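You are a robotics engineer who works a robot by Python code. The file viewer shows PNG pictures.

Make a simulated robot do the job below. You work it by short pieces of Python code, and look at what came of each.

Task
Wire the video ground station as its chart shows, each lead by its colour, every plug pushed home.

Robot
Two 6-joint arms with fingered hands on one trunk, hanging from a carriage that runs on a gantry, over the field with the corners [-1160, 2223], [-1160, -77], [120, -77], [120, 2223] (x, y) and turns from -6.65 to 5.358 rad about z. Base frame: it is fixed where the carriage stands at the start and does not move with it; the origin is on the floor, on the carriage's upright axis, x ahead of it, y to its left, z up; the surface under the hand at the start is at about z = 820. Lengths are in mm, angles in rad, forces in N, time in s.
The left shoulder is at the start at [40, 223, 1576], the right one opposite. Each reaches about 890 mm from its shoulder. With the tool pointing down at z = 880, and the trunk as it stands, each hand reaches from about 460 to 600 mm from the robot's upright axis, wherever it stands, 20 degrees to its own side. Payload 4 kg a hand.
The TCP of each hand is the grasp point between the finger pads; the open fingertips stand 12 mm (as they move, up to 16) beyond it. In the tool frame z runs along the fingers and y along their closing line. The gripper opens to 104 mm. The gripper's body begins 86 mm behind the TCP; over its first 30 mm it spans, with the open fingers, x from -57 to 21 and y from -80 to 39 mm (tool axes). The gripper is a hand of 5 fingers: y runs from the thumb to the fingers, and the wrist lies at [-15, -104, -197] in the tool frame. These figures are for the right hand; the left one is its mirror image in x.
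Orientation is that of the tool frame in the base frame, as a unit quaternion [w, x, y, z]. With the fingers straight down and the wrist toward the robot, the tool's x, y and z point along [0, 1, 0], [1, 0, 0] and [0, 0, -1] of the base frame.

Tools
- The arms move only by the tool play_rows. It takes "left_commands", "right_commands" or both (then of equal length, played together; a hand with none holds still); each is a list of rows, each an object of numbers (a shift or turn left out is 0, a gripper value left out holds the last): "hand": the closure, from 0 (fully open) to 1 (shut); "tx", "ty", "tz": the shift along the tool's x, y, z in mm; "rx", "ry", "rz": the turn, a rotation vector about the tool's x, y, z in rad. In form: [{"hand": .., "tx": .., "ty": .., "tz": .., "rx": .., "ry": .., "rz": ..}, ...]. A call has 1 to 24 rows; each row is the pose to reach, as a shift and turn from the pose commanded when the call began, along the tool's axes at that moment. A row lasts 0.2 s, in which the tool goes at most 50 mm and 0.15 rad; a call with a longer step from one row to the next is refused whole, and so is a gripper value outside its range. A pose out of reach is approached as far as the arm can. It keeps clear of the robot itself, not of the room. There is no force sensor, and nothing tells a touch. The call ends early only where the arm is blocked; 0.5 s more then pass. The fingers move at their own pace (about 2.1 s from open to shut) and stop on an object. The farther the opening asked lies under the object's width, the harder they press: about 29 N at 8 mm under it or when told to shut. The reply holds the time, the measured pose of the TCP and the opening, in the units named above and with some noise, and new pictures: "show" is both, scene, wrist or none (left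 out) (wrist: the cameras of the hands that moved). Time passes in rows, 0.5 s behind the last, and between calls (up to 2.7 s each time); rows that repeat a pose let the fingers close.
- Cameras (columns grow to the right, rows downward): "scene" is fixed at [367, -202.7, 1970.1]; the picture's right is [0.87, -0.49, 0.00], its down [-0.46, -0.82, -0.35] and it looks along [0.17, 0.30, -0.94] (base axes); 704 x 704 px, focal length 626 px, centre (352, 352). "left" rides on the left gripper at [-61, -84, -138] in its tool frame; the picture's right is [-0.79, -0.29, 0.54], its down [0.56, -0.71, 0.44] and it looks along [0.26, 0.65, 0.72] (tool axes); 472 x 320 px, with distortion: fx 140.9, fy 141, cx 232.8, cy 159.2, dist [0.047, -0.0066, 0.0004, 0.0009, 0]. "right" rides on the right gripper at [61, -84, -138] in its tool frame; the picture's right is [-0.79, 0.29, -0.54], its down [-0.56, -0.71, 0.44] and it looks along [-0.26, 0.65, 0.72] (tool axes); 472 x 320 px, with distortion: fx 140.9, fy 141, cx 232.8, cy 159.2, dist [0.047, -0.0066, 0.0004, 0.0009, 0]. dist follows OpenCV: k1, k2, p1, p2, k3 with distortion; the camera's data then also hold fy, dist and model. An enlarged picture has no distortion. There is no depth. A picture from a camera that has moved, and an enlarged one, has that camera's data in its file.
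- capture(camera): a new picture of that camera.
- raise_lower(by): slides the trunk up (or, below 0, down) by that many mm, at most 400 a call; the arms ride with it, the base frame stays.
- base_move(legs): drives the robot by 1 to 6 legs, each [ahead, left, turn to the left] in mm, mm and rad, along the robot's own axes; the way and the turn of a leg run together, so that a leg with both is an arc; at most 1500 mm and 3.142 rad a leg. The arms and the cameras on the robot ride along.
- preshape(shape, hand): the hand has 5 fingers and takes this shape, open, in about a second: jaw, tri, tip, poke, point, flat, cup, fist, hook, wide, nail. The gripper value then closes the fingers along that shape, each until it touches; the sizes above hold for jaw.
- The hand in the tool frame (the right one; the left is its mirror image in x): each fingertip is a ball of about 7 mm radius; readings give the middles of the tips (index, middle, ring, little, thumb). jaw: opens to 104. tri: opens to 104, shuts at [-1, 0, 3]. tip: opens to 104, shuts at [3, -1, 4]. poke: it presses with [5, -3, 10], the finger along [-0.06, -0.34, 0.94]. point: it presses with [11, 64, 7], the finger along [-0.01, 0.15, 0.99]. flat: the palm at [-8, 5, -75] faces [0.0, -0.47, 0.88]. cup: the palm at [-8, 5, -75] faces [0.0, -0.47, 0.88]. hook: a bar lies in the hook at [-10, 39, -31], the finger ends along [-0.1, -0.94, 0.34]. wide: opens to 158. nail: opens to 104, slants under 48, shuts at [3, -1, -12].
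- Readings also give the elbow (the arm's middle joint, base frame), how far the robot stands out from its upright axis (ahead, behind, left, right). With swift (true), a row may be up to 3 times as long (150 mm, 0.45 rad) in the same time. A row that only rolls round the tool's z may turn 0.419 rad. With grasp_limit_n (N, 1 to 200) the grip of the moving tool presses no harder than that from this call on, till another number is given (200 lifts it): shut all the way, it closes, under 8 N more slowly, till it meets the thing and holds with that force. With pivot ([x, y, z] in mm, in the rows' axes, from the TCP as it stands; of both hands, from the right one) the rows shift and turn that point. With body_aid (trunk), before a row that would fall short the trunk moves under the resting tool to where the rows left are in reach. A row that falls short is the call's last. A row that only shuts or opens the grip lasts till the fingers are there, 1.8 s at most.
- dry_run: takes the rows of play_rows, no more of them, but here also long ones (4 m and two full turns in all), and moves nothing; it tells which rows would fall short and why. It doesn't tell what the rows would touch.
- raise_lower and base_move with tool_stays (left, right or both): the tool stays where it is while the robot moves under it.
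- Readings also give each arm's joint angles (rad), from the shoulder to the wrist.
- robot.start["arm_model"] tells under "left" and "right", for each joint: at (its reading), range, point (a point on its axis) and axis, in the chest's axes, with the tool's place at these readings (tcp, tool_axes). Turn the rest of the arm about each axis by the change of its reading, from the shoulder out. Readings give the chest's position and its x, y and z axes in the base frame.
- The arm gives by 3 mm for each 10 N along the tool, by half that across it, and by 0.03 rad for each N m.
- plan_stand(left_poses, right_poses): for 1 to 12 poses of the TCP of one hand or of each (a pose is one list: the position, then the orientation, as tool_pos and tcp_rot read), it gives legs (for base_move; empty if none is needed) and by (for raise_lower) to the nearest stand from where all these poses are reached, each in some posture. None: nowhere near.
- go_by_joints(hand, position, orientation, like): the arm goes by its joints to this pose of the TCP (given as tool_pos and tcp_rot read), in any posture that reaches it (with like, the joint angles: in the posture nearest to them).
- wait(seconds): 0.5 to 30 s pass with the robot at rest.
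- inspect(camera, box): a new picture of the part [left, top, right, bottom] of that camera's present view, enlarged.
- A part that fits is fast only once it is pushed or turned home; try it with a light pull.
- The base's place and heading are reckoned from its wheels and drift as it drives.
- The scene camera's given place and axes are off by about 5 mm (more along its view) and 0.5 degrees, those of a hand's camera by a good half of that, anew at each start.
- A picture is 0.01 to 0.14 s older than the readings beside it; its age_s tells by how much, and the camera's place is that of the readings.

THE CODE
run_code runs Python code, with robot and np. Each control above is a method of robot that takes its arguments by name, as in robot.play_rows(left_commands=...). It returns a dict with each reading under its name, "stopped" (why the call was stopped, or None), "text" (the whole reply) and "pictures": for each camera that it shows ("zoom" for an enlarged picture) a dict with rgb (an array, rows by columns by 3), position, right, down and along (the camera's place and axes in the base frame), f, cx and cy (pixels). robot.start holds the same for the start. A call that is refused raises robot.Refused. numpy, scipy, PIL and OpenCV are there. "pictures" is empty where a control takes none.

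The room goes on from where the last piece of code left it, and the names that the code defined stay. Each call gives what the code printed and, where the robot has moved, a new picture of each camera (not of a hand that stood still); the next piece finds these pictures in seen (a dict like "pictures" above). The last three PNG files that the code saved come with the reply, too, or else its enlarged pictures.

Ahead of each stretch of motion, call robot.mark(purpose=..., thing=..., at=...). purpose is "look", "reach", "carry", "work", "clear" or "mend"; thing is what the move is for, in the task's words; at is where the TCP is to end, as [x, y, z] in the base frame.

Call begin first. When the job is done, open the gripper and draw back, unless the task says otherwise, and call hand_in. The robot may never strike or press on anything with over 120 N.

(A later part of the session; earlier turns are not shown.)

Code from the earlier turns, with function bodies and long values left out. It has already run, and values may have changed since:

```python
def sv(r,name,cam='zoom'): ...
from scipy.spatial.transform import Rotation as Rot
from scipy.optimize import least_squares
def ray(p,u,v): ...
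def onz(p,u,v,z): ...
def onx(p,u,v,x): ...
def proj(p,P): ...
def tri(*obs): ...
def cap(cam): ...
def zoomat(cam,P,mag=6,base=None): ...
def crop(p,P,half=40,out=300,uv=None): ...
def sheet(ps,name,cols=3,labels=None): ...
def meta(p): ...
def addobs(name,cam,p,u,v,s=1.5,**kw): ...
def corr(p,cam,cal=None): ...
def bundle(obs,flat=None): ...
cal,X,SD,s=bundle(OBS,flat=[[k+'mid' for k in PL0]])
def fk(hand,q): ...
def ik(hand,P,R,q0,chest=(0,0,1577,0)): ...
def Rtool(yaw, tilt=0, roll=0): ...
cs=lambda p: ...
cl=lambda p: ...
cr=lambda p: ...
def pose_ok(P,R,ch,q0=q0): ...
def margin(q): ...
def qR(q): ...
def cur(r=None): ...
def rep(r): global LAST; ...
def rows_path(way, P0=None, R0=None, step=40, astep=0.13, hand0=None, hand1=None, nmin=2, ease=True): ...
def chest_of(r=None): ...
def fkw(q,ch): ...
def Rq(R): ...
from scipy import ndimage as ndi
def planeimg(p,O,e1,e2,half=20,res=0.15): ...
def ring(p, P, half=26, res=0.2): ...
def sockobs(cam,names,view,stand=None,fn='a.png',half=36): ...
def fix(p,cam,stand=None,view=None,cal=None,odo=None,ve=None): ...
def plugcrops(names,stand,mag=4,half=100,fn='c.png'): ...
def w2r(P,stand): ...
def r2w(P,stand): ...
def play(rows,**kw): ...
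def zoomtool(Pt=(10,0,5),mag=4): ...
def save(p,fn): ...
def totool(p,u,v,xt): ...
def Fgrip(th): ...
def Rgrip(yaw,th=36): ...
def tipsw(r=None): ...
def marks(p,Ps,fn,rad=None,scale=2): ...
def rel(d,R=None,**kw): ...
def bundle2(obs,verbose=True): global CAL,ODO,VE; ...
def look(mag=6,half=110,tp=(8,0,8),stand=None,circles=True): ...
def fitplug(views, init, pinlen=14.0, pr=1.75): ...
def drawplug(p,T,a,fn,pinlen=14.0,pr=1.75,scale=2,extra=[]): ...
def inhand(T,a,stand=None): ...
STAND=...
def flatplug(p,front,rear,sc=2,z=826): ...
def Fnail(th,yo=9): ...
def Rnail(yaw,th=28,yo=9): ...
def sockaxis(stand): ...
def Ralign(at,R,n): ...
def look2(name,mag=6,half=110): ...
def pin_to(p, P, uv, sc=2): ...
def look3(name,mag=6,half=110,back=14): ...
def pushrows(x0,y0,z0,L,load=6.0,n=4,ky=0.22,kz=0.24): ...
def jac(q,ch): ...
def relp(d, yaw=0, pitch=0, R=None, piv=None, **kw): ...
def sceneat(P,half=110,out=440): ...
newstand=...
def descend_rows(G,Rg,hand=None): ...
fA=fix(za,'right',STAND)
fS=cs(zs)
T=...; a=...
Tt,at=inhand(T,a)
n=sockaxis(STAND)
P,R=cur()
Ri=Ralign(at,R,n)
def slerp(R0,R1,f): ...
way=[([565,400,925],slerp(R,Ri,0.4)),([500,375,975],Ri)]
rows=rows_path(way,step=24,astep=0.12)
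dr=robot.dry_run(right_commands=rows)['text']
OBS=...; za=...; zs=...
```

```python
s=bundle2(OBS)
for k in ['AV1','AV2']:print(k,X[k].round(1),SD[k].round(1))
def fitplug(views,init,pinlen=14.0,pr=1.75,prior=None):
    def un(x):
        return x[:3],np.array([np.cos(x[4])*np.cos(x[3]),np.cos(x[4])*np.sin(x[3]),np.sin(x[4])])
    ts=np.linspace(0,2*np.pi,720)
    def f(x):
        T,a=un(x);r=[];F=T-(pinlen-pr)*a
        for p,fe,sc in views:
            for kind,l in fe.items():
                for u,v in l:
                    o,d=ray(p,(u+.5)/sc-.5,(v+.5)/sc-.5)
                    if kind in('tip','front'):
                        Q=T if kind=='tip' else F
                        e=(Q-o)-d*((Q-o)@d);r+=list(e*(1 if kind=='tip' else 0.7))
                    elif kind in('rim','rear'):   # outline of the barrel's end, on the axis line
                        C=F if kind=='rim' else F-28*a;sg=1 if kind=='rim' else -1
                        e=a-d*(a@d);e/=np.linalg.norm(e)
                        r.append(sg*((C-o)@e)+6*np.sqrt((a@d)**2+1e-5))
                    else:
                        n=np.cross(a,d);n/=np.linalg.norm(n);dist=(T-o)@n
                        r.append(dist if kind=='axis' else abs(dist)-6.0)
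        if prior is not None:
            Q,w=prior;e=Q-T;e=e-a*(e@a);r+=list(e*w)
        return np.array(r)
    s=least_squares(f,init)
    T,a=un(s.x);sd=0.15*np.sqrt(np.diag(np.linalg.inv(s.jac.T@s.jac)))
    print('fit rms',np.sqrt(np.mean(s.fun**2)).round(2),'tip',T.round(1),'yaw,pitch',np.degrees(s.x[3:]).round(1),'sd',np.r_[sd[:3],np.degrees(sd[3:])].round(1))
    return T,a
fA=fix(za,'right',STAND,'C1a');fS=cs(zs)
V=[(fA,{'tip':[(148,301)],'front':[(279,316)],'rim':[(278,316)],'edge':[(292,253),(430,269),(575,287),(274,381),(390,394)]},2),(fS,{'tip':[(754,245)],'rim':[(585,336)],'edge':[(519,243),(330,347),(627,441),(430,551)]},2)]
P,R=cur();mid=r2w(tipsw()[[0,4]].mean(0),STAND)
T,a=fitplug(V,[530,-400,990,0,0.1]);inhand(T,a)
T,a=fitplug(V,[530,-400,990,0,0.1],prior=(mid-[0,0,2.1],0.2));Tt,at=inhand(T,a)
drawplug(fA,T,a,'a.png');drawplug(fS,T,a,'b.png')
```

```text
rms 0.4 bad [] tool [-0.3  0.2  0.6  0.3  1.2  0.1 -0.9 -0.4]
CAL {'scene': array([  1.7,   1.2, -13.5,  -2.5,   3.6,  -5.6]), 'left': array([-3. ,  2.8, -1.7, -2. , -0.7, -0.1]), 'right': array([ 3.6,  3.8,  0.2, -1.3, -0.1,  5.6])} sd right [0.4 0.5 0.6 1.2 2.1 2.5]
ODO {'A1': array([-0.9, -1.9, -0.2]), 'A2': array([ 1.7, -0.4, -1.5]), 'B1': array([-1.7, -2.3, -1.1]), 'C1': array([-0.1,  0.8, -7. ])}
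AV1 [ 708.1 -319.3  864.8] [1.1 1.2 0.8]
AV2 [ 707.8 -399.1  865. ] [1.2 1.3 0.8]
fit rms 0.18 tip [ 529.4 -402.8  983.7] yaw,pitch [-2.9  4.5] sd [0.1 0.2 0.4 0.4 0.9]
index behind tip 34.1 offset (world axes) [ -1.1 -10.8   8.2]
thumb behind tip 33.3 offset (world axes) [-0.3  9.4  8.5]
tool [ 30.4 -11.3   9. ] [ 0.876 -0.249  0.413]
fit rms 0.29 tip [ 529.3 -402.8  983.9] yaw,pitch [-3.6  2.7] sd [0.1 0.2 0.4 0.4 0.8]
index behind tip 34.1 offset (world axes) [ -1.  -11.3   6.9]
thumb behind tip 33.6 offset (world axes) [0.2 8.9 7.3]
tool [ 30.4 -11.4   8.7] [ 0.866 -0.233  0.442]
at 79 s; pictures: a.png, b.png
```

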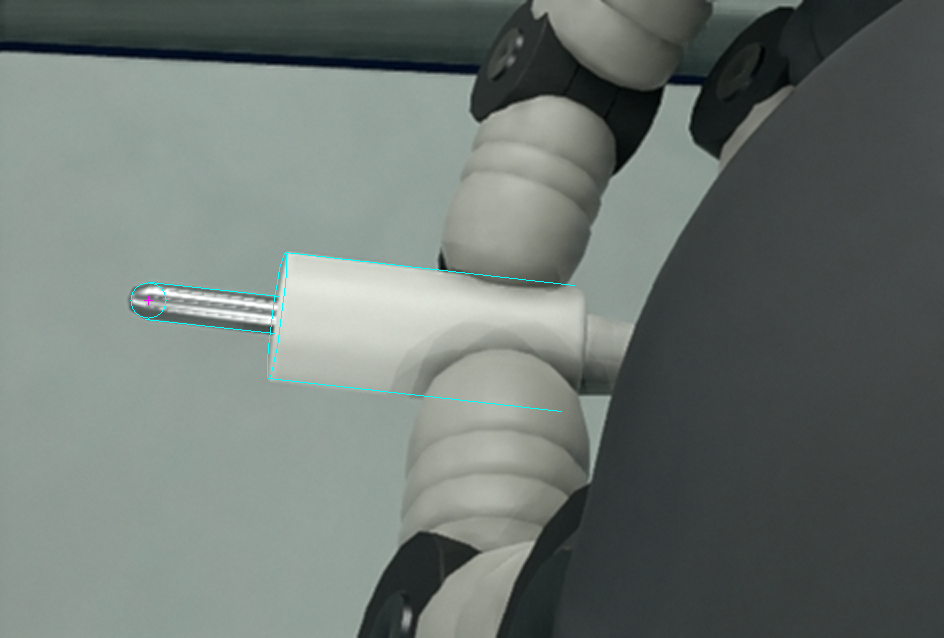

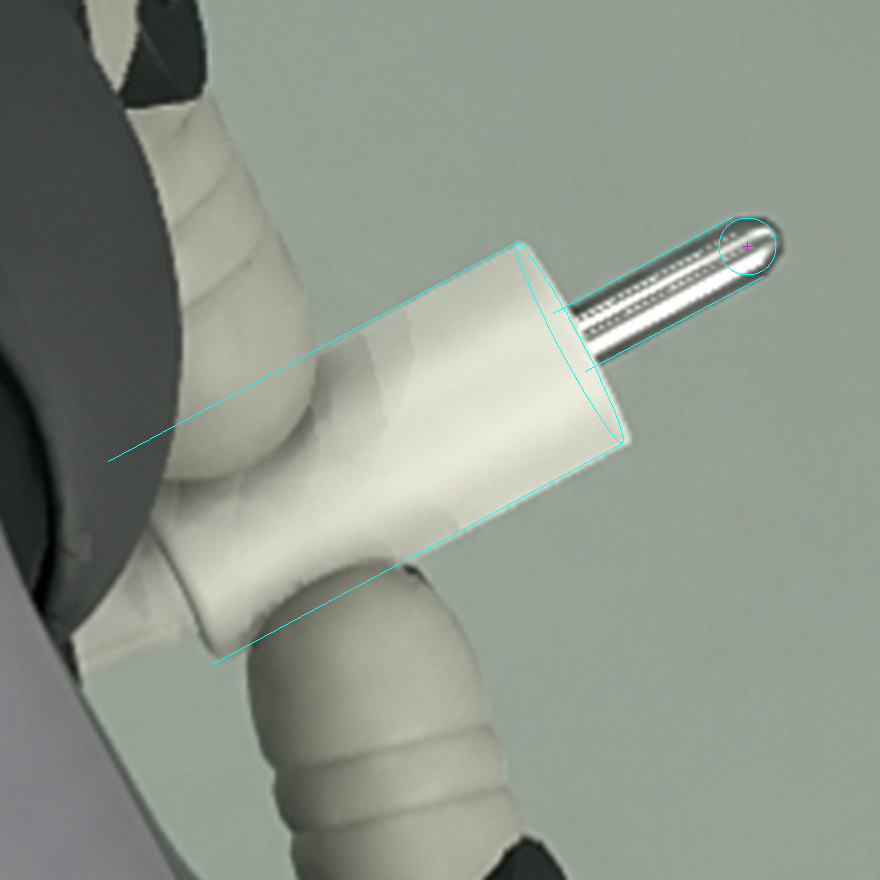

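```python
def edgepts(p,T,a,segs,pinlen=14.0,pr=1.75,sc=2,win=5):
    # segs: list of (side, s0, s1), s measured back from the barrel's front; side +1 = lower in the hand picture
    im=np.asarray(p['rgb']).astype('float32');F=T-(pinlen-pr)*a;d=T-p['position'];n=np.cross(a,d);n/=np.linalg.norm(n)
    if proj(p,F+n)[1]<proj(p,F)[1]:n=-n
    out=[]
    for sg,s0,s1 in segs:
        A=proj(p,F-s0*a+sg*6*n);Bq=proj(p,F-s1*a+sg*6*n);t=(Bq-A)/np.linalg.norm(Bq-A);m=np.array([-t[1],t[0]])
        ks=np.arange(-win,win+.01,0.1);fs=np.linspace(0,1,25)
        UV=A+fs[:,None,None]*(Bq-A)+ks[None,:,None]*m
        prof=np.stack([ndi.map_coordinates(im[...,c],[UV[...,1],UV[...,0]],order=3).mean(0) for c in range(3)],-1)
        g=np.linalg.norm(ndi.gaussian_filter1d(prof,4,axis=0,order=1),axis=1)
        k=ks[np.argmax(g)];uv=(A+Bq)/2+k*m;out.append(tuple((uv+.5)*sc-.5))
    return out
def fit2(fA,A,fS,S,init,shift=0.05,prior=None,pinlen=14.0,pr=1.75):
    # like fitplug, but the scene picture may slide sideways (weight shift per mm)
    def un(x): return x[:3],np.array([np.cos(x[4])*np.cos(x[3]),np.cos(x[4])*np.sin(x[3]),np.sin(x[4])])
    def f(x):
        T,a=un(x);F=T-(pinlen-pr)*a;r=list(x[5:7]*shift)
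        for p,fe,off in ((fA,A,0),(fS,S,x[5]*fS['right']+x[6]*fS['down'])):
            for kind,l in fe.items():
                for u,v in l:
                    o,d=ray(p,(u+.5)/2-.5,(v+.5)/2-.5);o=o+off
                    if kind in('tip','front'):
                        Q=T if kind=='tip' else F;r+=list(((Q-o)-d*((Q-o)@d))*(0.7 if kind=='tip' else 0.5))
                    elif kind=='rim':
                        e=a-d*(a@d);e/=np.linalg.norm(e);r.append(0.7*(((F-o)@e)+6*np.sqrt((a@d)**2+1e-5)))
                    else:
                        n=np.cross(a,d);n/=np.linalg.norm(n);dist=(T-o)@n
                        r.append(dist if kind=='axis' else (abs(dist)-6.0)*(2.5 if kind=='sub' else 1))
        if prior is not None:
            Q,w=prior;e=Q-T;e=e-a*(e@a);r.append(e[2]*w)
        return np.array(r)
    s=least_squares(f,np.r_[init,0,0]);T,a=un(s.x);sd=0.12*np.sqrt(np.diag(np.linalg.inv(s.jac.T@s.jac)))
    print('fit rms',np.sqrt(np.mean(s.fun**2)).round(2),'tip',T.round(1),'yaw,pitch',np.degrees(s.x[3:5]).round(1),'scene shift',s.x[5:].round(1),'sd',np.r_[sd[:3],np.degrees(sd[3:5])].round(1))
    return T,a
eA=edgepts(fA,T,a,[(-1,1,4),(-1,4,8),(-1,8,12),(-1,25,26.5),(1,1,4),(1,4,7),(1,7,10)]);eS=edgepts(fS,T,a,[(-1,1,5),(-1,5,9),(-1,9,13),(1,1,5),(1,5,9),(1,9,13)],win=7)
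print(np.round(eA,1),np.round(eS,1))
A_={'tip':[(148,301)],'rim':[(278,316)],'sub':eA};S_={'tip':[(754,245)],'rim':[(585,336)],'sub':eS}
T,a=fit2(fA,A_,fS,S_,[*T,0,0.1],shift=0.02);Tt,at=inhand(T,a)
```

```text
[[311.3 254.7]
 [347.6 259.3]
 [389.  264.5]
 [550.5 288.5]
 [294.2 383.6]
 [325.7 387.5]
 [357.2 391. ]] [[473.1 267.1]
 [415.  298.4]
 [356.8 329.6]
 [580.2 469.3]
 [521.9 501.2]
 [463.5 532.9]]
fit rms 0.11 tip [ 528.7 -401.3  987.4] yaw,pitch [-3.1  6.5] scene shift [-1.2 -0.7] sd [0.1 0.3 0.5 0.4 0.8]
index behind tip 33.4 offset (world axes) [ -1.2 -12.4   5.7]
thumb behind tip 32.6 offset (world axes) [-0.3  7.7  6. ]
tool [ 31.  -12.9   5.3] [ 0.891 -0.247  0.381]
at 79 s; pictures: none, as the robot has not moved
```

```python
n=sockaxis(STAND);P,R=cur();a=R@at
Ri=Rot.from_euler('z',np.arctan2(n[1],n[0])-np.arctan2(a[1],a[0])).as_matrix()@R
Sx=w2r(X['AV2'],STAND)
way=[(Sx-38*n+[0,0,6]-Ri@Tt,Ri),(Sx-10.5*n-Ri@Tt,Ri)]
print('camera front to face',Sx[0]-(way[-1][0]+Ri@np.array([61,-84,-138]))[0]-16)
r=play(rows_path(way,step=28,astep=0.12))
za,zs=look2('AV2')
```

```text
camera front to face 21.790881777607524
t 81.6 stopped None P [ 670.6 -397.7  852.9] open 4.7 base [115.7, 4.7, 0.003] chest [118.1, 1.4, 1377.7]
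  axes x [ 0.846 -0.245  0.473] y [-0.231 -0.969 -0.088] q [0.274, 0.035, 0.0, 1.18, -0.667, -1.225, 2.15]
  tips [[6.6, 7.0, -12.2], [-10.5, -1.8, -58.6], [-26.9, -4.4, -65.9], [-42.9, -6.7, -70.1], [1.1, -13.0, -12.8]]
expect tip [406. 311.] socket [323. 271.]
expect tip [512. 396.] socket [636. 373.]
at 82 s; pictures: scene, right, a.png, b.png
```

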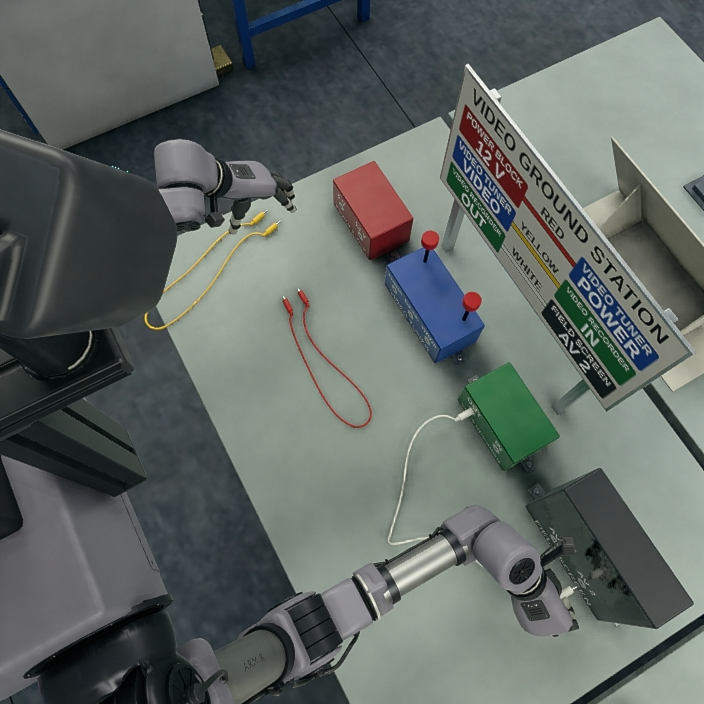

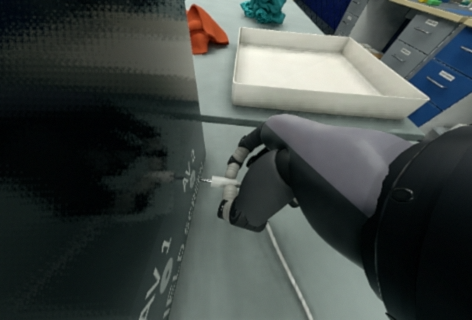

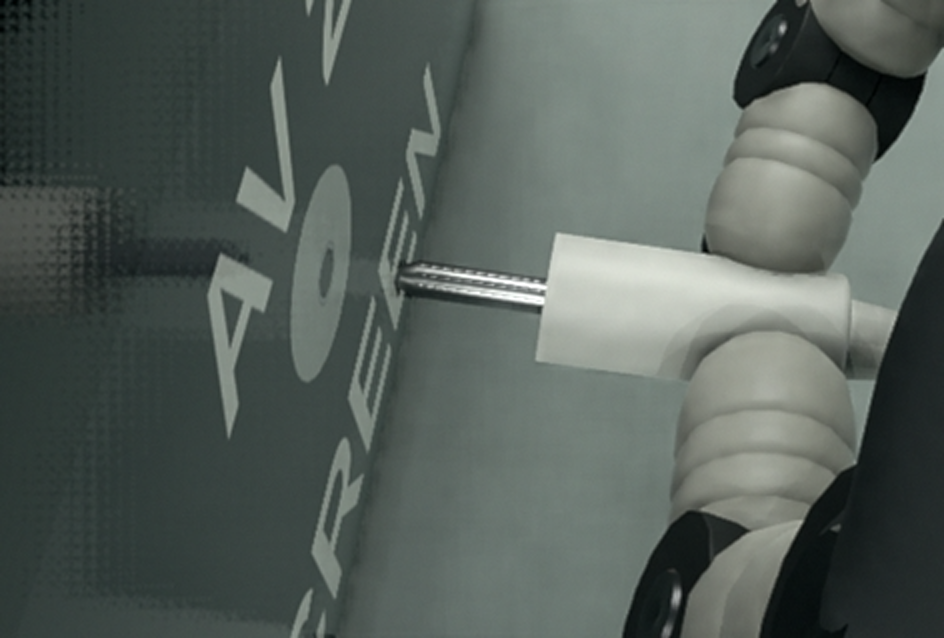

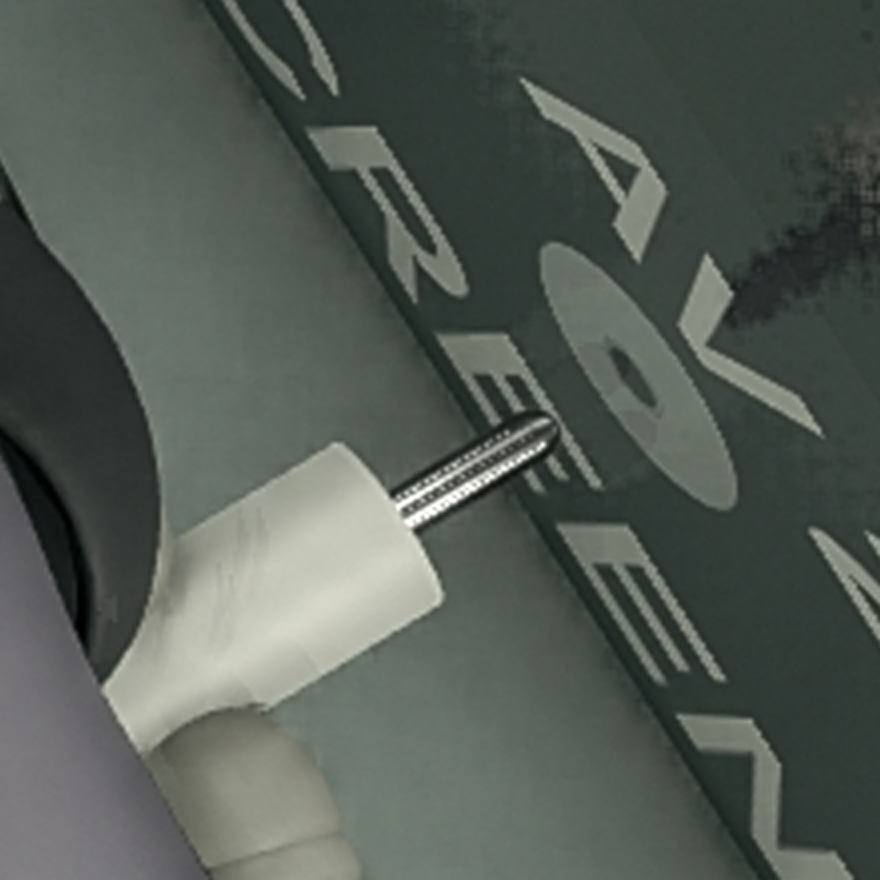

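```python
def pin_auto(p,name):
    c,rad,im=ring(p,X[name],16)
    if c is None or not(9<rad[0]<11 and 9<rad[1]<11): print('ring failed',rad);return p,im
    uv=proj(p,c)*2+.5;print('ring at',uv.round(1),np.round(rad,2));return pin_to(p,X[name],uv),im
fA,i1=pin_auto(fix(za,'right',STAND),'AV2');fS,i2=pin_auto(cs(zs),'AV2');sheet([{'rgb':i1},{'rgb':i2}],'c.png',2)
A_={'tip':[(417,277)],'rim':[(546,294)],'edge':[(560,234),(700,252),(540,361),(660,377)]};S_={'tip':[(532,436)],'rim':[(402,510)],'edge':[(336,443),(185,532),(441,600),(280,699)]}
T,a=fit2(fA,A_,fS,S_,[699,-400,865,0,0.1],shift=2)
A_['sub']=edgepts(fA,T,a,[(-1,1,4),(-1,4,8),(-1,8,12),(1,1,4),(1,4,7),(1,7,10)]);S_['sub']=edgepts(fS,T,a,[(-1,1,5),(-1,5,9),(-1,9,12),(1,1,5),(1,5,9),(1,9,12)],win=6);del A_['edge'],S_['edge']
T,a=fit2(fA,A_,fS,S_,[*T,0,0.1],shift=1)
print('tip - socket',(T-X['AV2']).round(2));Tt2,at2=inhand(T,a)
drawplug(fA,T,a,'a.png');drawplug(fS,T,a,'b.png')
```

```text
ring at [322.3 271.4] [10.22 10.07]
view shift [-0.02 -0.03  0.01]
ring at [637.2 375.1] [10.07 10.23]
view shift [ 0.01  0.12 -0.02]
fit rms 0.07 tip [ 698.8 -398.7  865.8] yaw,pitch [-1.1  4.2] scene shift [-0.  0.] sd [0.1 0.2 0.4 0.4 1. ]
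fit rms 0.08 tip [ 698.9 -398.7  865.8] yaw,pitch [-0.9  5.1] scene shift [-0.  0.] sd [0.1 0.2 0.4 0.3 0.9]
tip - socket [-8.91  0.36  0.76]
index behind tip 32.8 offset (world axes) [ -0.4 -10.4   3.2]
thumb behind tip 33.3 offset (world axes) [-0.2 10.3  3. ]
tool [ 31.9 -10.5   3.6] [ 0.887 -0.23   0.401]
at 82 s; pictures: c.png, a.png, b.png
```

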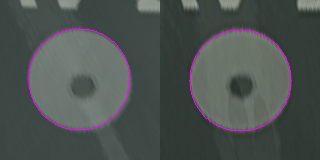

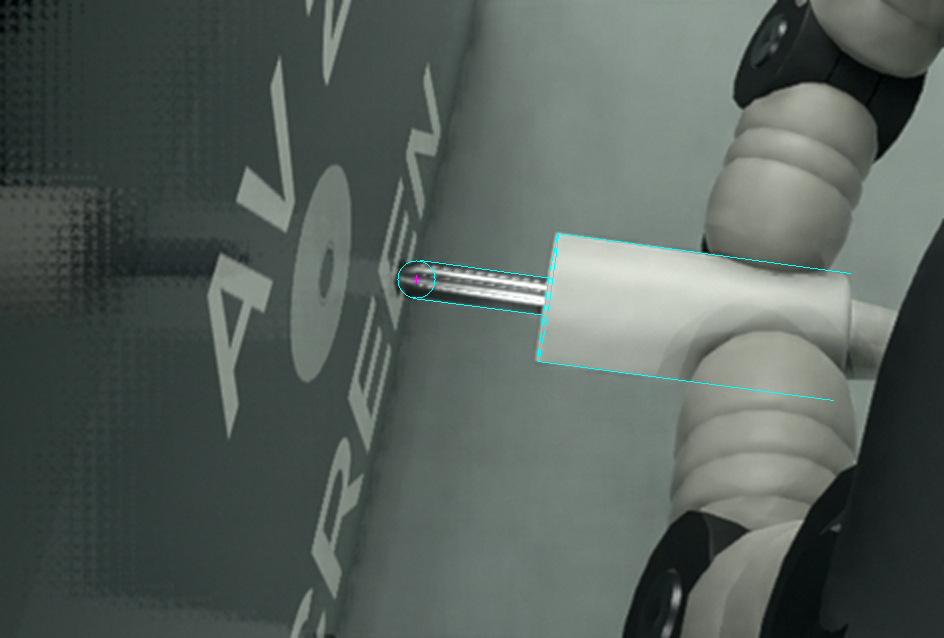

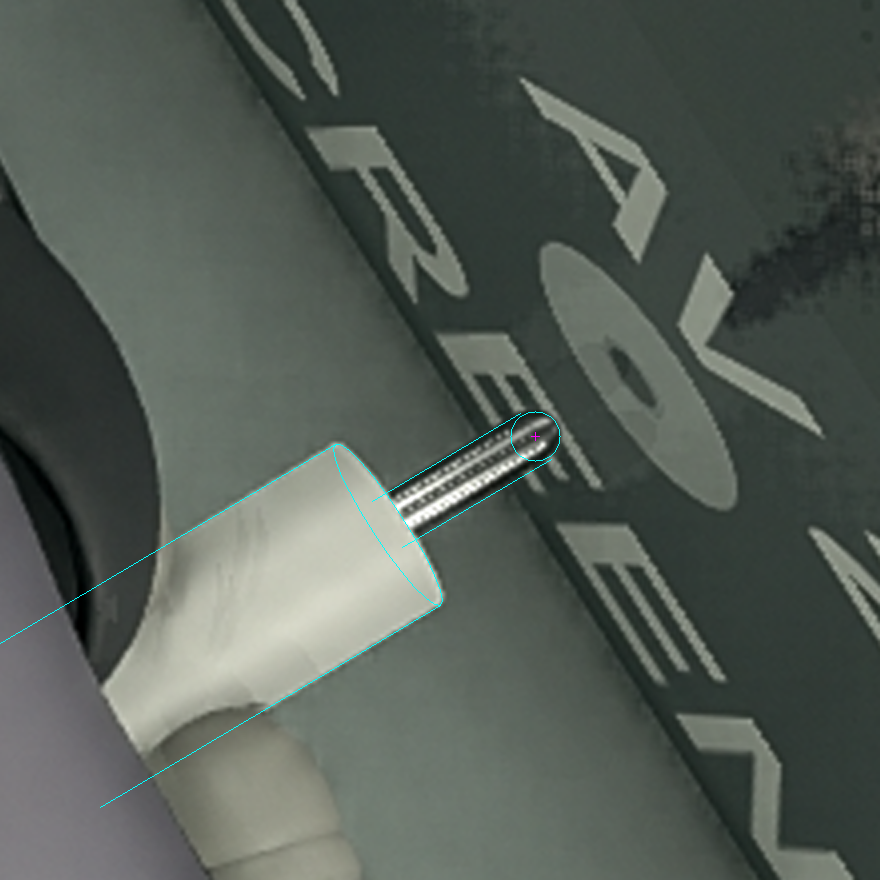

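```python
Tt,at=Tt2,at2
robot.mark(purpose='work',thing='white lead, second plug, into screen AV 2',at=[691,-398,856])
PMg=Tt-33*at+cur()[1].T@np.array([0,0,1.5])
Pb=cur()[0];n=sockaxis(STAND)
def dn(x,y=0,z=0): return x*n+np.array([-n[1]*y,n[0]*y,z])
r=play([relp(dn(4,-0.3,-0.4),piv=PMg),relp(dn(8,-0.3,-0.4),piv=PMg),relp(dn(11,-0.3,-0.2),piv=PMg),relp(dn(13,-0.1,0.6),0,1,piv=PMg),relp(dn(14,0.1,2.0),0,3.5,piv=PMg),relp(dn(14.5,0.1,3.0),0,6,piv=PMg)])
print(cur()[0]-Pb)
za,zs=look3('AV2')
```

```text
t 83.3 stopped None P [ 681.8 -398.2  857.5] open 5.3 base [115.7, 4.7, 0.003] chest [117.7, 1.4, 1377.7]
  axes x [ 0.789 -0.246  0.562] y [-0.222 -0.968 -0.112] q [0.264, 0.037, 0.0, 1.166, -0.702, -1.127, 2.244]
  tips [[7.5, 8.4, -10.4], [-10.5, -1.8, -58.6], [-26.9, -4.4, -65.9], [-42.9, -6.7, -70.1], [1.1, -13.0, -12.8]]
[11.2 -0.5  4.6]
socket [326. 315.] 10mm out [430. 318.]
socket [602. 337.] 10mm out [487. 411.]
at 83 s; pictures: scene, right, a.png, b.png
```

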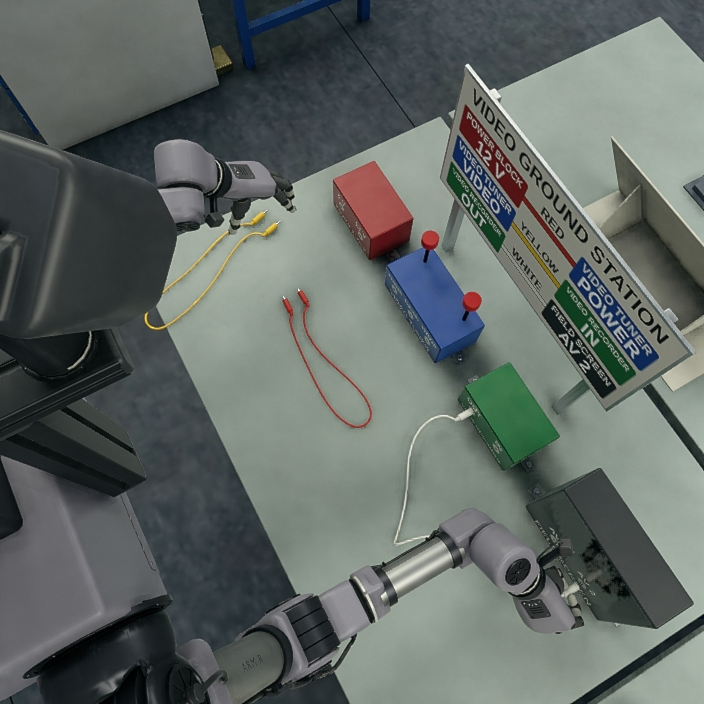

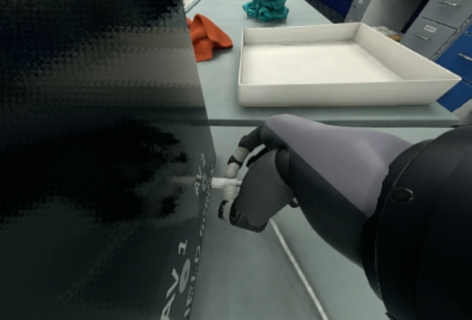

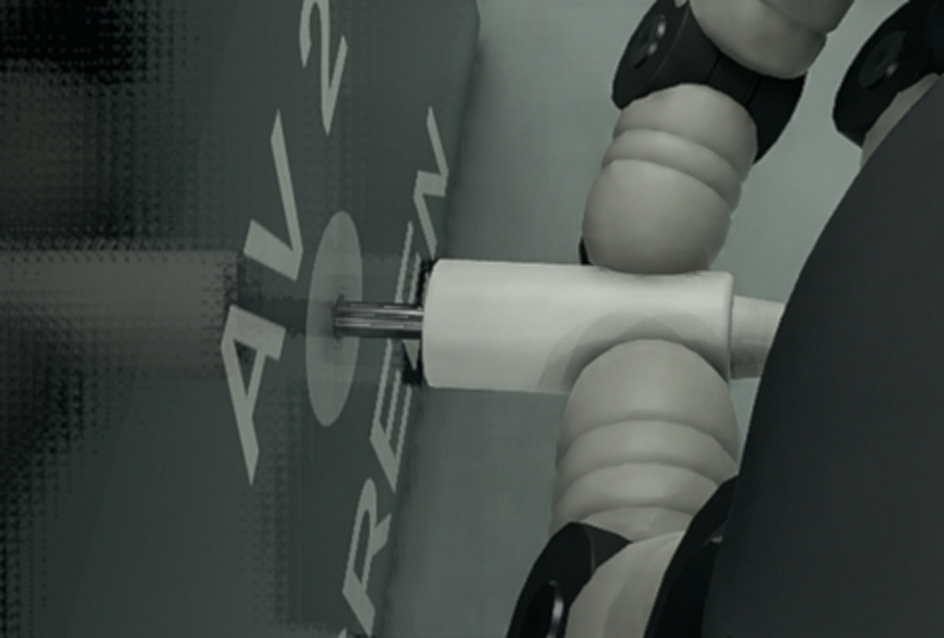

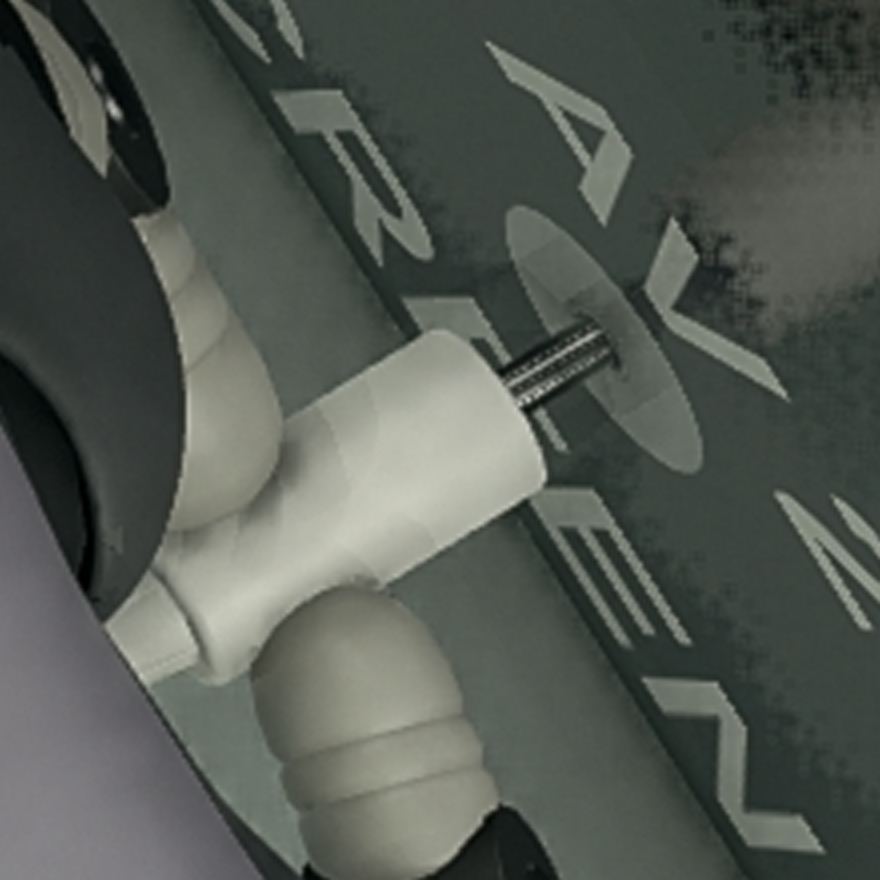

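```python
def fitin(name,za,zs,A_,S_,ringA=None,segA=None,segS=None,pinlen=14.0,pr=1.75,init=None):
    fA=fix(za,'right',STAND)
    fA=pin_to(fA,X[name],ringA) if ringA is not None else fA
    fS=cs(zs)
    T,a=fit2(fA,A_,fS,S_,[*(X[name]+[3,0,0]),0,0] if init is None else init,shift=2,pinlen=pinlen,pr=pr)
    A2=dict(A_);S2=dict(S_)
    if segA: A2['sub']=edgepts(fA,T,a,segA,pinlen,pr,win=3);A2.pop('edge',None)
    if segS: S2['sub']=edgepts(fS,T,a,segS,pinlen,pr,win=4);S2.pop('edge',None)
    if segA or segS: T,a=fit2(fA,A2,fS,S2,[*T,0,0],shift=1,pinlen=pinlen,pr=pr)
    F=T-(pinlen-pr)*a
    print('tip - socket',(T-X[name]).round(2),'front - socket',(F-X[name]).round(2),'rear grip - socket',(F-19*a-X[name]).round(2))
    h=inhand(T,a)
    drawplug(fA,T,a,'a.png',pinlen,pr);drawplug(fS,T,a,'b.png',pinlen,pr)
    return T,a,h
T,a,h=fitin('AV2',za,zs,{'rim':[(422,322)],'axis':[(342,318),(415,322)],'edge':[(442,260),(580,265),(432,386),(545,393)]},{'rim':[(512,394)],'axis':[(600,340)],'edge':[(432,330),(290,415),(541,490),(395,579)]},ringA=(334,319),segA=[(-1,2,5),(-1,5,9),(-1,9,12),(1,2,5),(1,5,8),(1,8,11)],segS=[(-1,1,5),(-1,5,9),(-1,9,12),(1,1,5),(1,5,9),(1,9,12)])
P,R=cur();print('camera front to face',w2r(X['AV2'],STAND)[0]-(P+R@np.array([61,-84,-138]))[0]-16)
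```

```text
view shift [ 0.77 -0.26  0.35]
fit rms 0.06 tip [ 710.2 -399.3  865. ] yaw,pitch [-1.3 -0.8] scene shift [-0.  0.] sd [0.2 0.2 0.5 0.6 1.6]
fit rms 0.07 tip [ 710.3 -399.2  865.2] yaw,pitch [-1.  -0.2] scene shift [0.  0.1] sd [0.2 0.2 0.5 0.4 1.3]
tip - socket [ 2.48 -0.11  0.17] front - socket [-9.76  0.11  0.22] rear grip - socket [-28.76   0.45   0.3 ]
index behind tip 33.1 offset (world axes) [ -0.1 -12.3   4. ]
thumb behind tip 35.1 offset (world axes) [ 0.1 10.1  4.7]
tool [ 28.5 -10.1  11.6] [ 0.79  -0.211  0.576]
camera front to face 24.99771383161351
at 83 s; pictures: a.png, b.png
```

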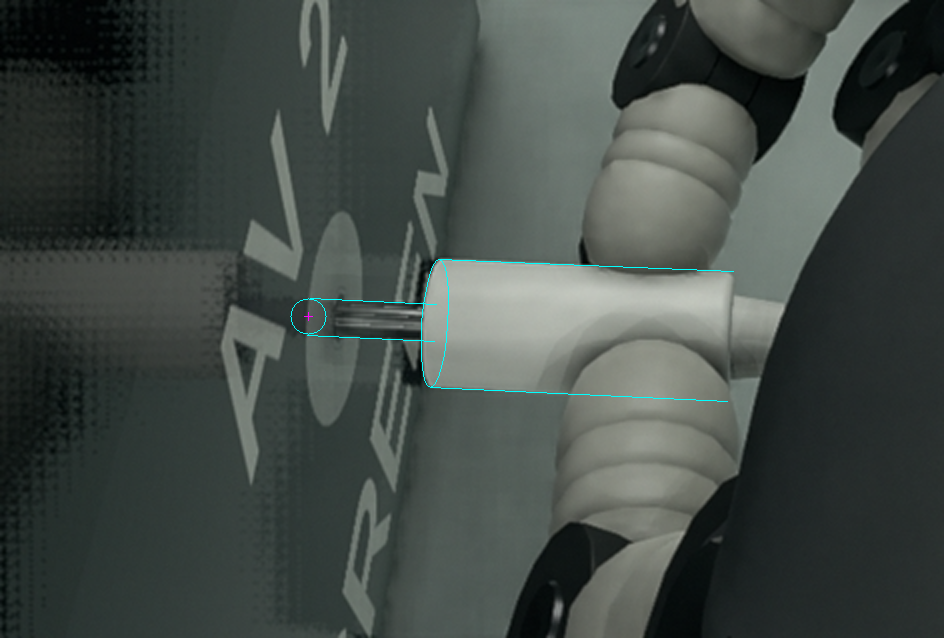

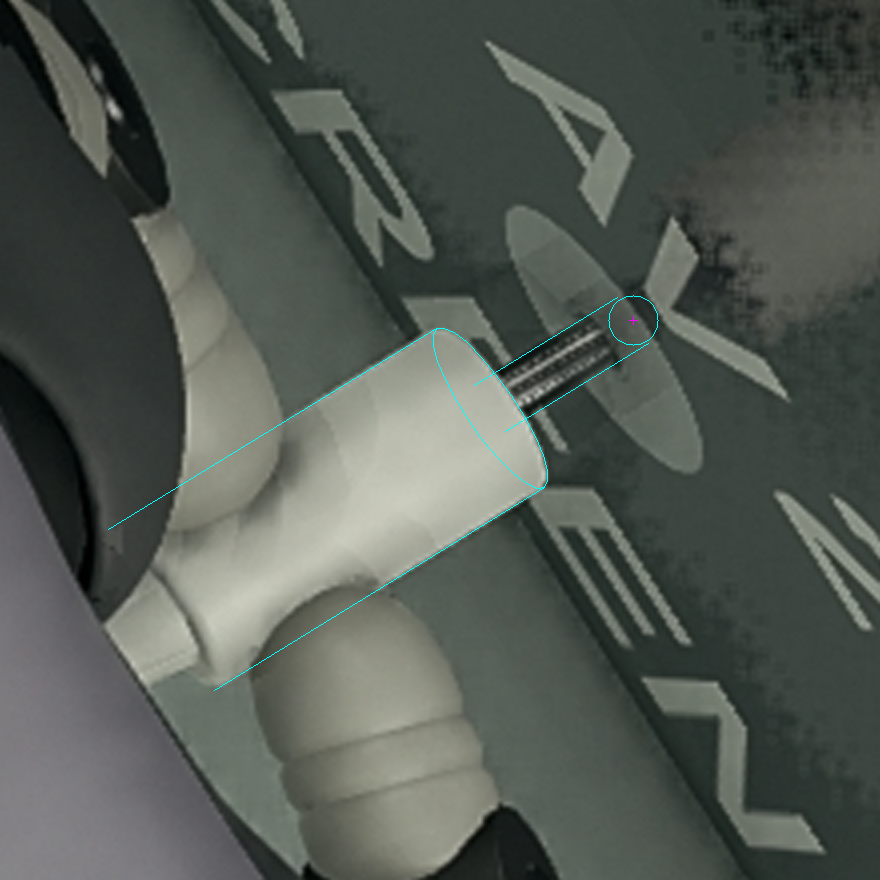

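```python
def pushrows(xs,load,y0=0,z0=0,ky=0.33,kz=0.24,yw=-3,piv=None):
    rows=[]
    for x in xs:
        c=min(x,load);f=min(1,x/max(load,1e-6))
        rows.append(relp(dn(x,y0*f+ky*c,z0*f+kz*c),yw*f,0,piv=piv,hand=1.0))
    return rows
Pb=cur()[0]
r=play(pushrows([0.5,3,5.5,8.5,11.5,14],5.5,-0.4,0.2,piv=PMg),grasp_limit_n=26)
print(cur()[0]-Pb)
za,zs=look3('AV2')
```

```text
t 85.0 stopped None P [ 692.9 -397.4  855.6] open 4.3 base [115.7, 4.7, 0.003] chest [115.9, 1.6, 1378.1]
  axes x [ 0.776 -0.29   0.56 ] y [-0.276 -0.955 -0.112] q [0.321, 0.026, 0.0, 1.084, -0.731, -1.147, 2.307]
  tips [[7.5, 8.4, -10.4], [-10.5, -1.8, -58.6], [-26.9, -4.4, -65.9], [-42.9, -6.7, -70.1], [-1.0, -12.2, -13.2]]
[11.1  0.8 -1.9]
socket [328. 325.] 10mm out [433. 323.]
socket [602. 337.] 10mm out [487. 411.]
at 85 s; pictures: scene, right, a.png, b.png
```

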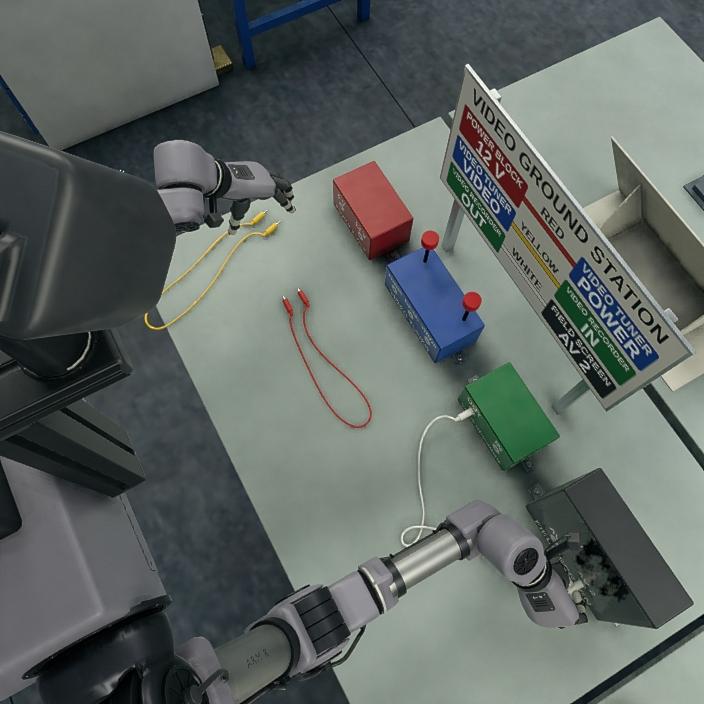

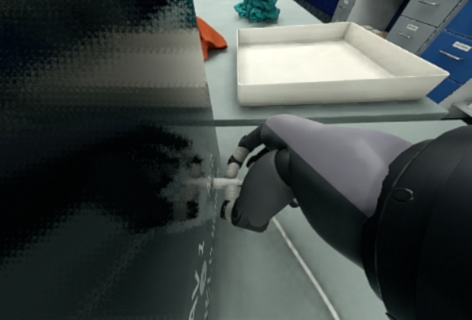

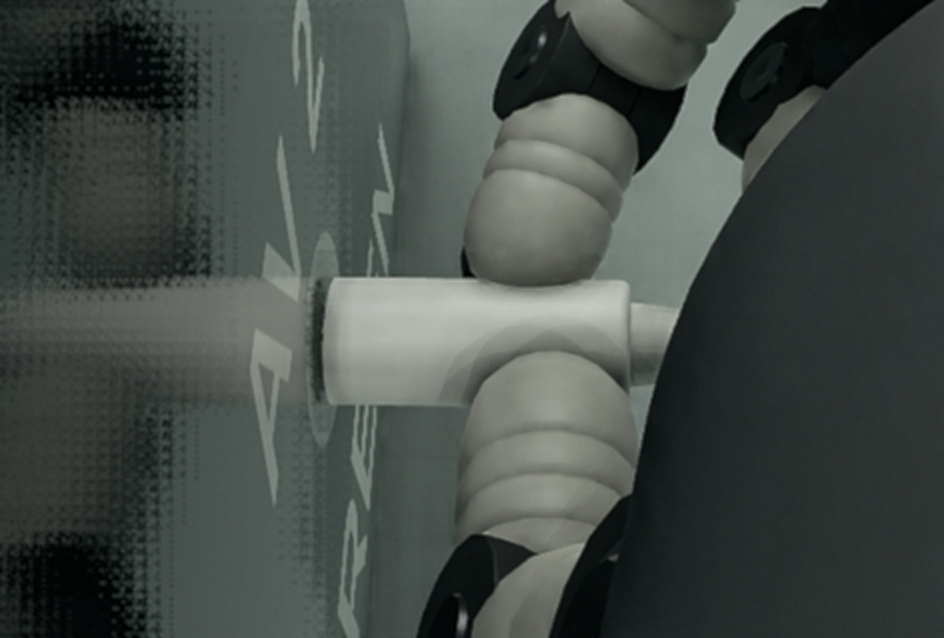

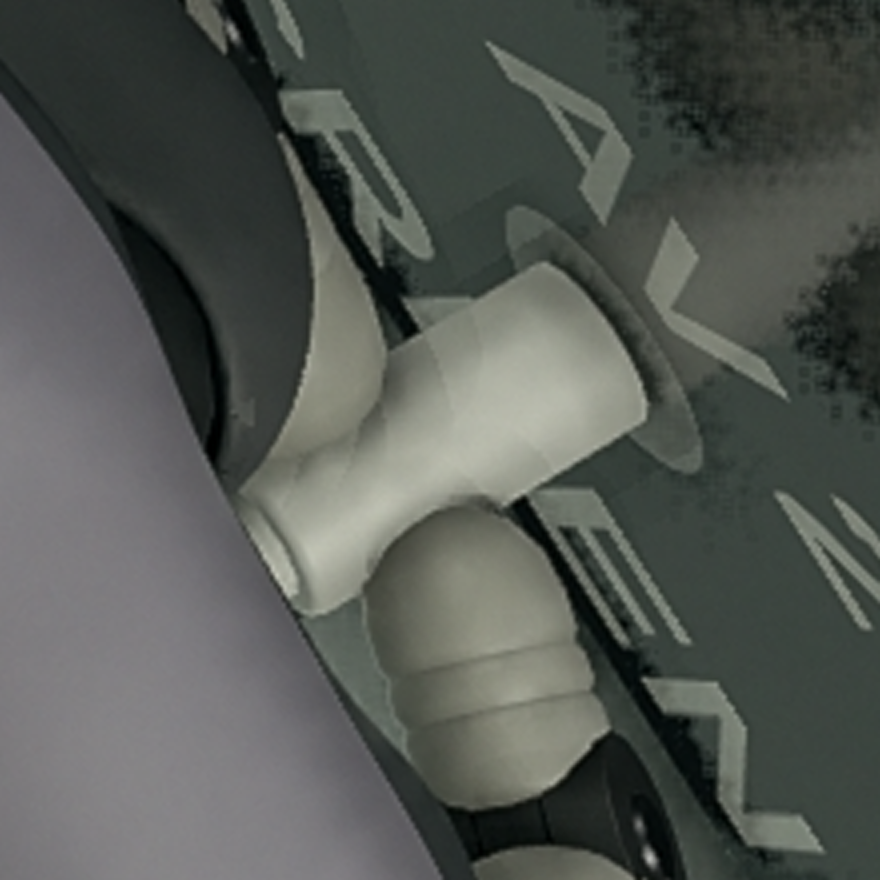

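```python
Pb=cur()[0]
r=play(pushrows([2.2,4.5],4.5,0,0.5,yw=0,piv=PMg))
print(cur()[0]-Pb)
za,zs=look3('AV2')
```

```text
t 86.3 stopped None P [ 694.3 -398.1  856.4] open 4.2 base [115.6, 4.7, 0.003] chest [115.8, 1.7, 1378.9]
  axes x [ 0.778 -0.291  0.557] y [-0.278 -0.954 -0.11 ] q [0.33, 0.024, 0.0, 1.072, -0.733, -1.148, 2.307]
  tips [[7.5, 8.4, -10.4], [-10.5, -1.8, -58.6], [-26.9, -4.4, -65.9], [-42.9, -6.7, -70.1], [-1.0, -12.2, -13.2]]
[ 1.4 -0.7  0.8]
socket [324. 322.] 10mm out [429. 320.]
socket [602. 337.] 10mm out [487. 411.]
at 86 s; pictures: scene, a.png, b.png
```

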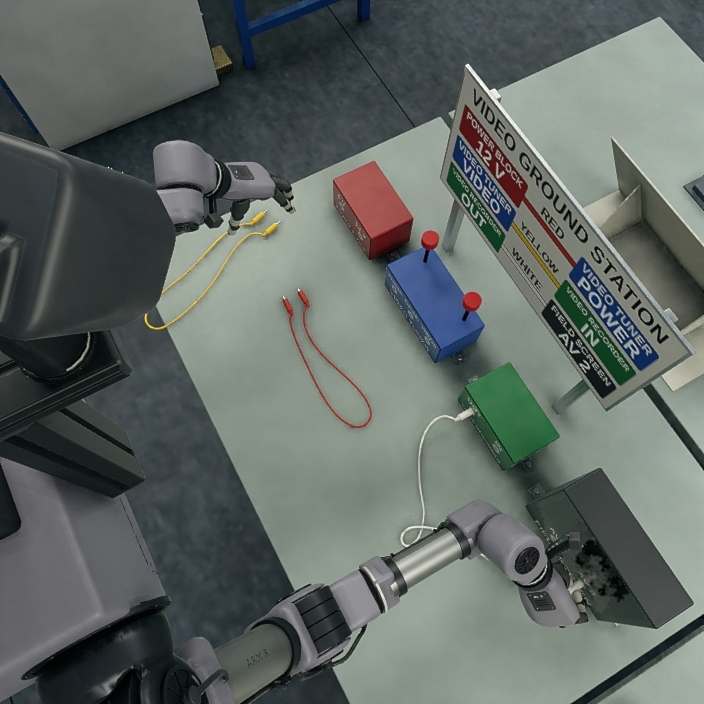

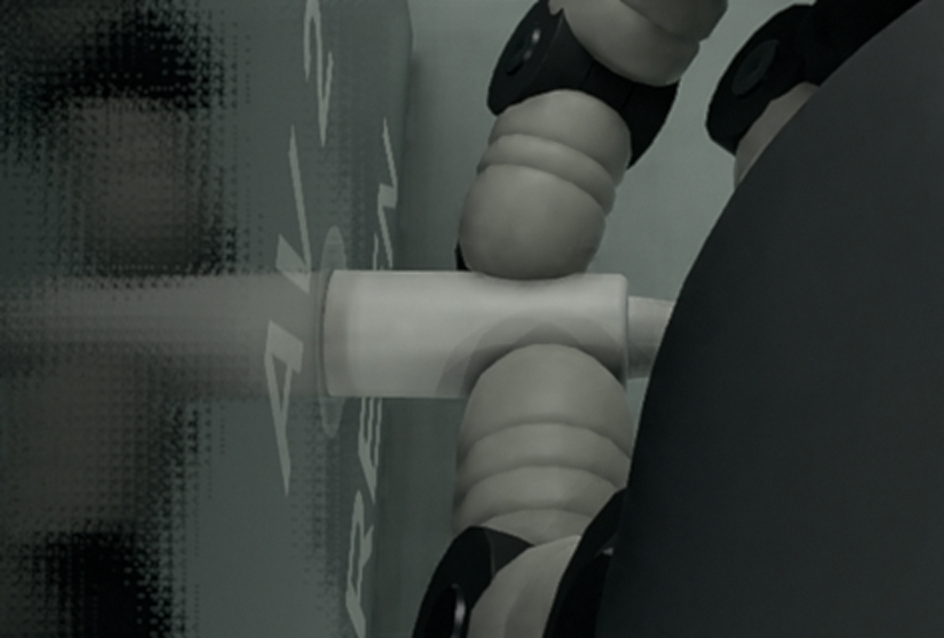

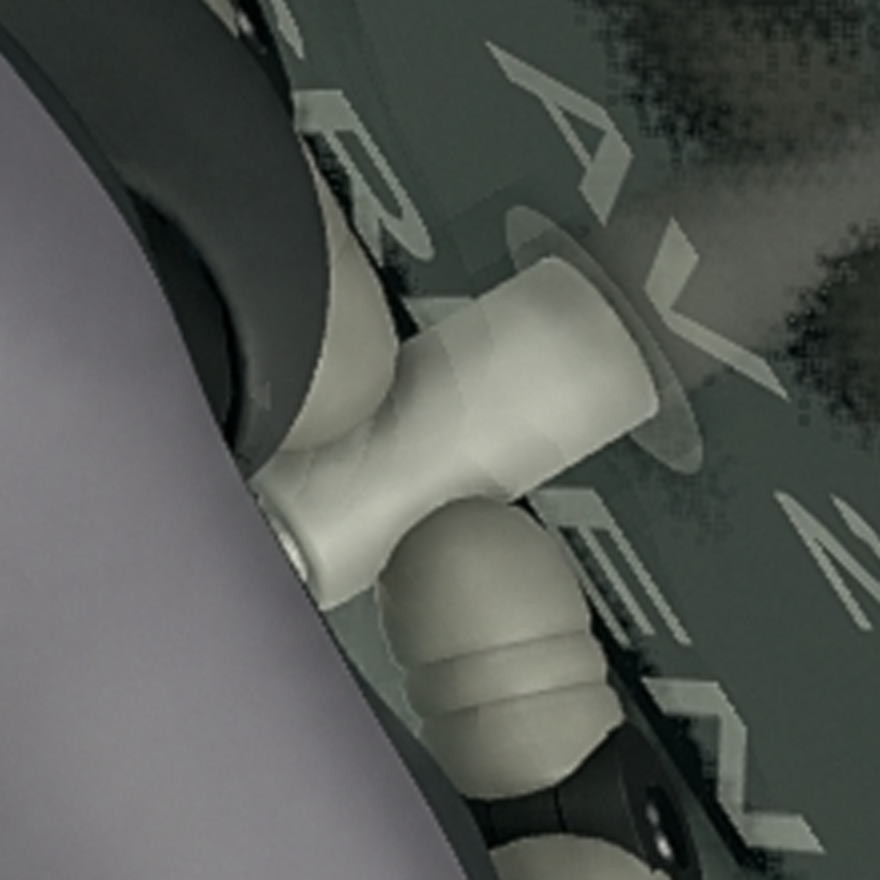

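```python
robot.mark(purpose='work',thing='white plug in screen AV 2, light pull',at=[691,-398,856])
U_=np.array([-10.2,-3.2,-2.5])
Pb=cur()[0]
r=play([rel(U_*0.5),rel(U_),rel(U_+[-3,-0.5,-0.3])])
print(cur()[0]-Pb)
za,zs=look3('AV2')
PL={}
for k,Q in {'R1':X['R1mid'],'R2':X['R2mid']}.items():
    PL[k]=sceneat(Q,110,440)
sheet([marks(cs(PL[k]),[],None) for k in PL],'c.png',2)
```

```text
t 87.2 stopped None P [ 693.6 -396.9  857.3] open 1.9 base [115.7, 1.6, -0.004] chest [119.2, 2.4, 1377.3]
  axes x [ 0.774 -0.285  0.565] y [-0.269 -0.956 -0.113] q [0.304, 0.028, 0.0, 1.107, -0.726, -1.147, 2.3]
  tips [[6.9, 6.8, -11.8], [-10.5, -1.8, -58.6], [-26.9, -4.4, -65.9], [-42.9, -6.7, -70.1], [-0.2, -12.7, -12.9]]
[-0.7  1.2  0.9]
socket [324. 319.] 10mm out [430. 318.]
socket [602. 337.] 10mm out [487. 411.]
at 87 s; pictures: scene, left, a.png, b.png, c.png
```

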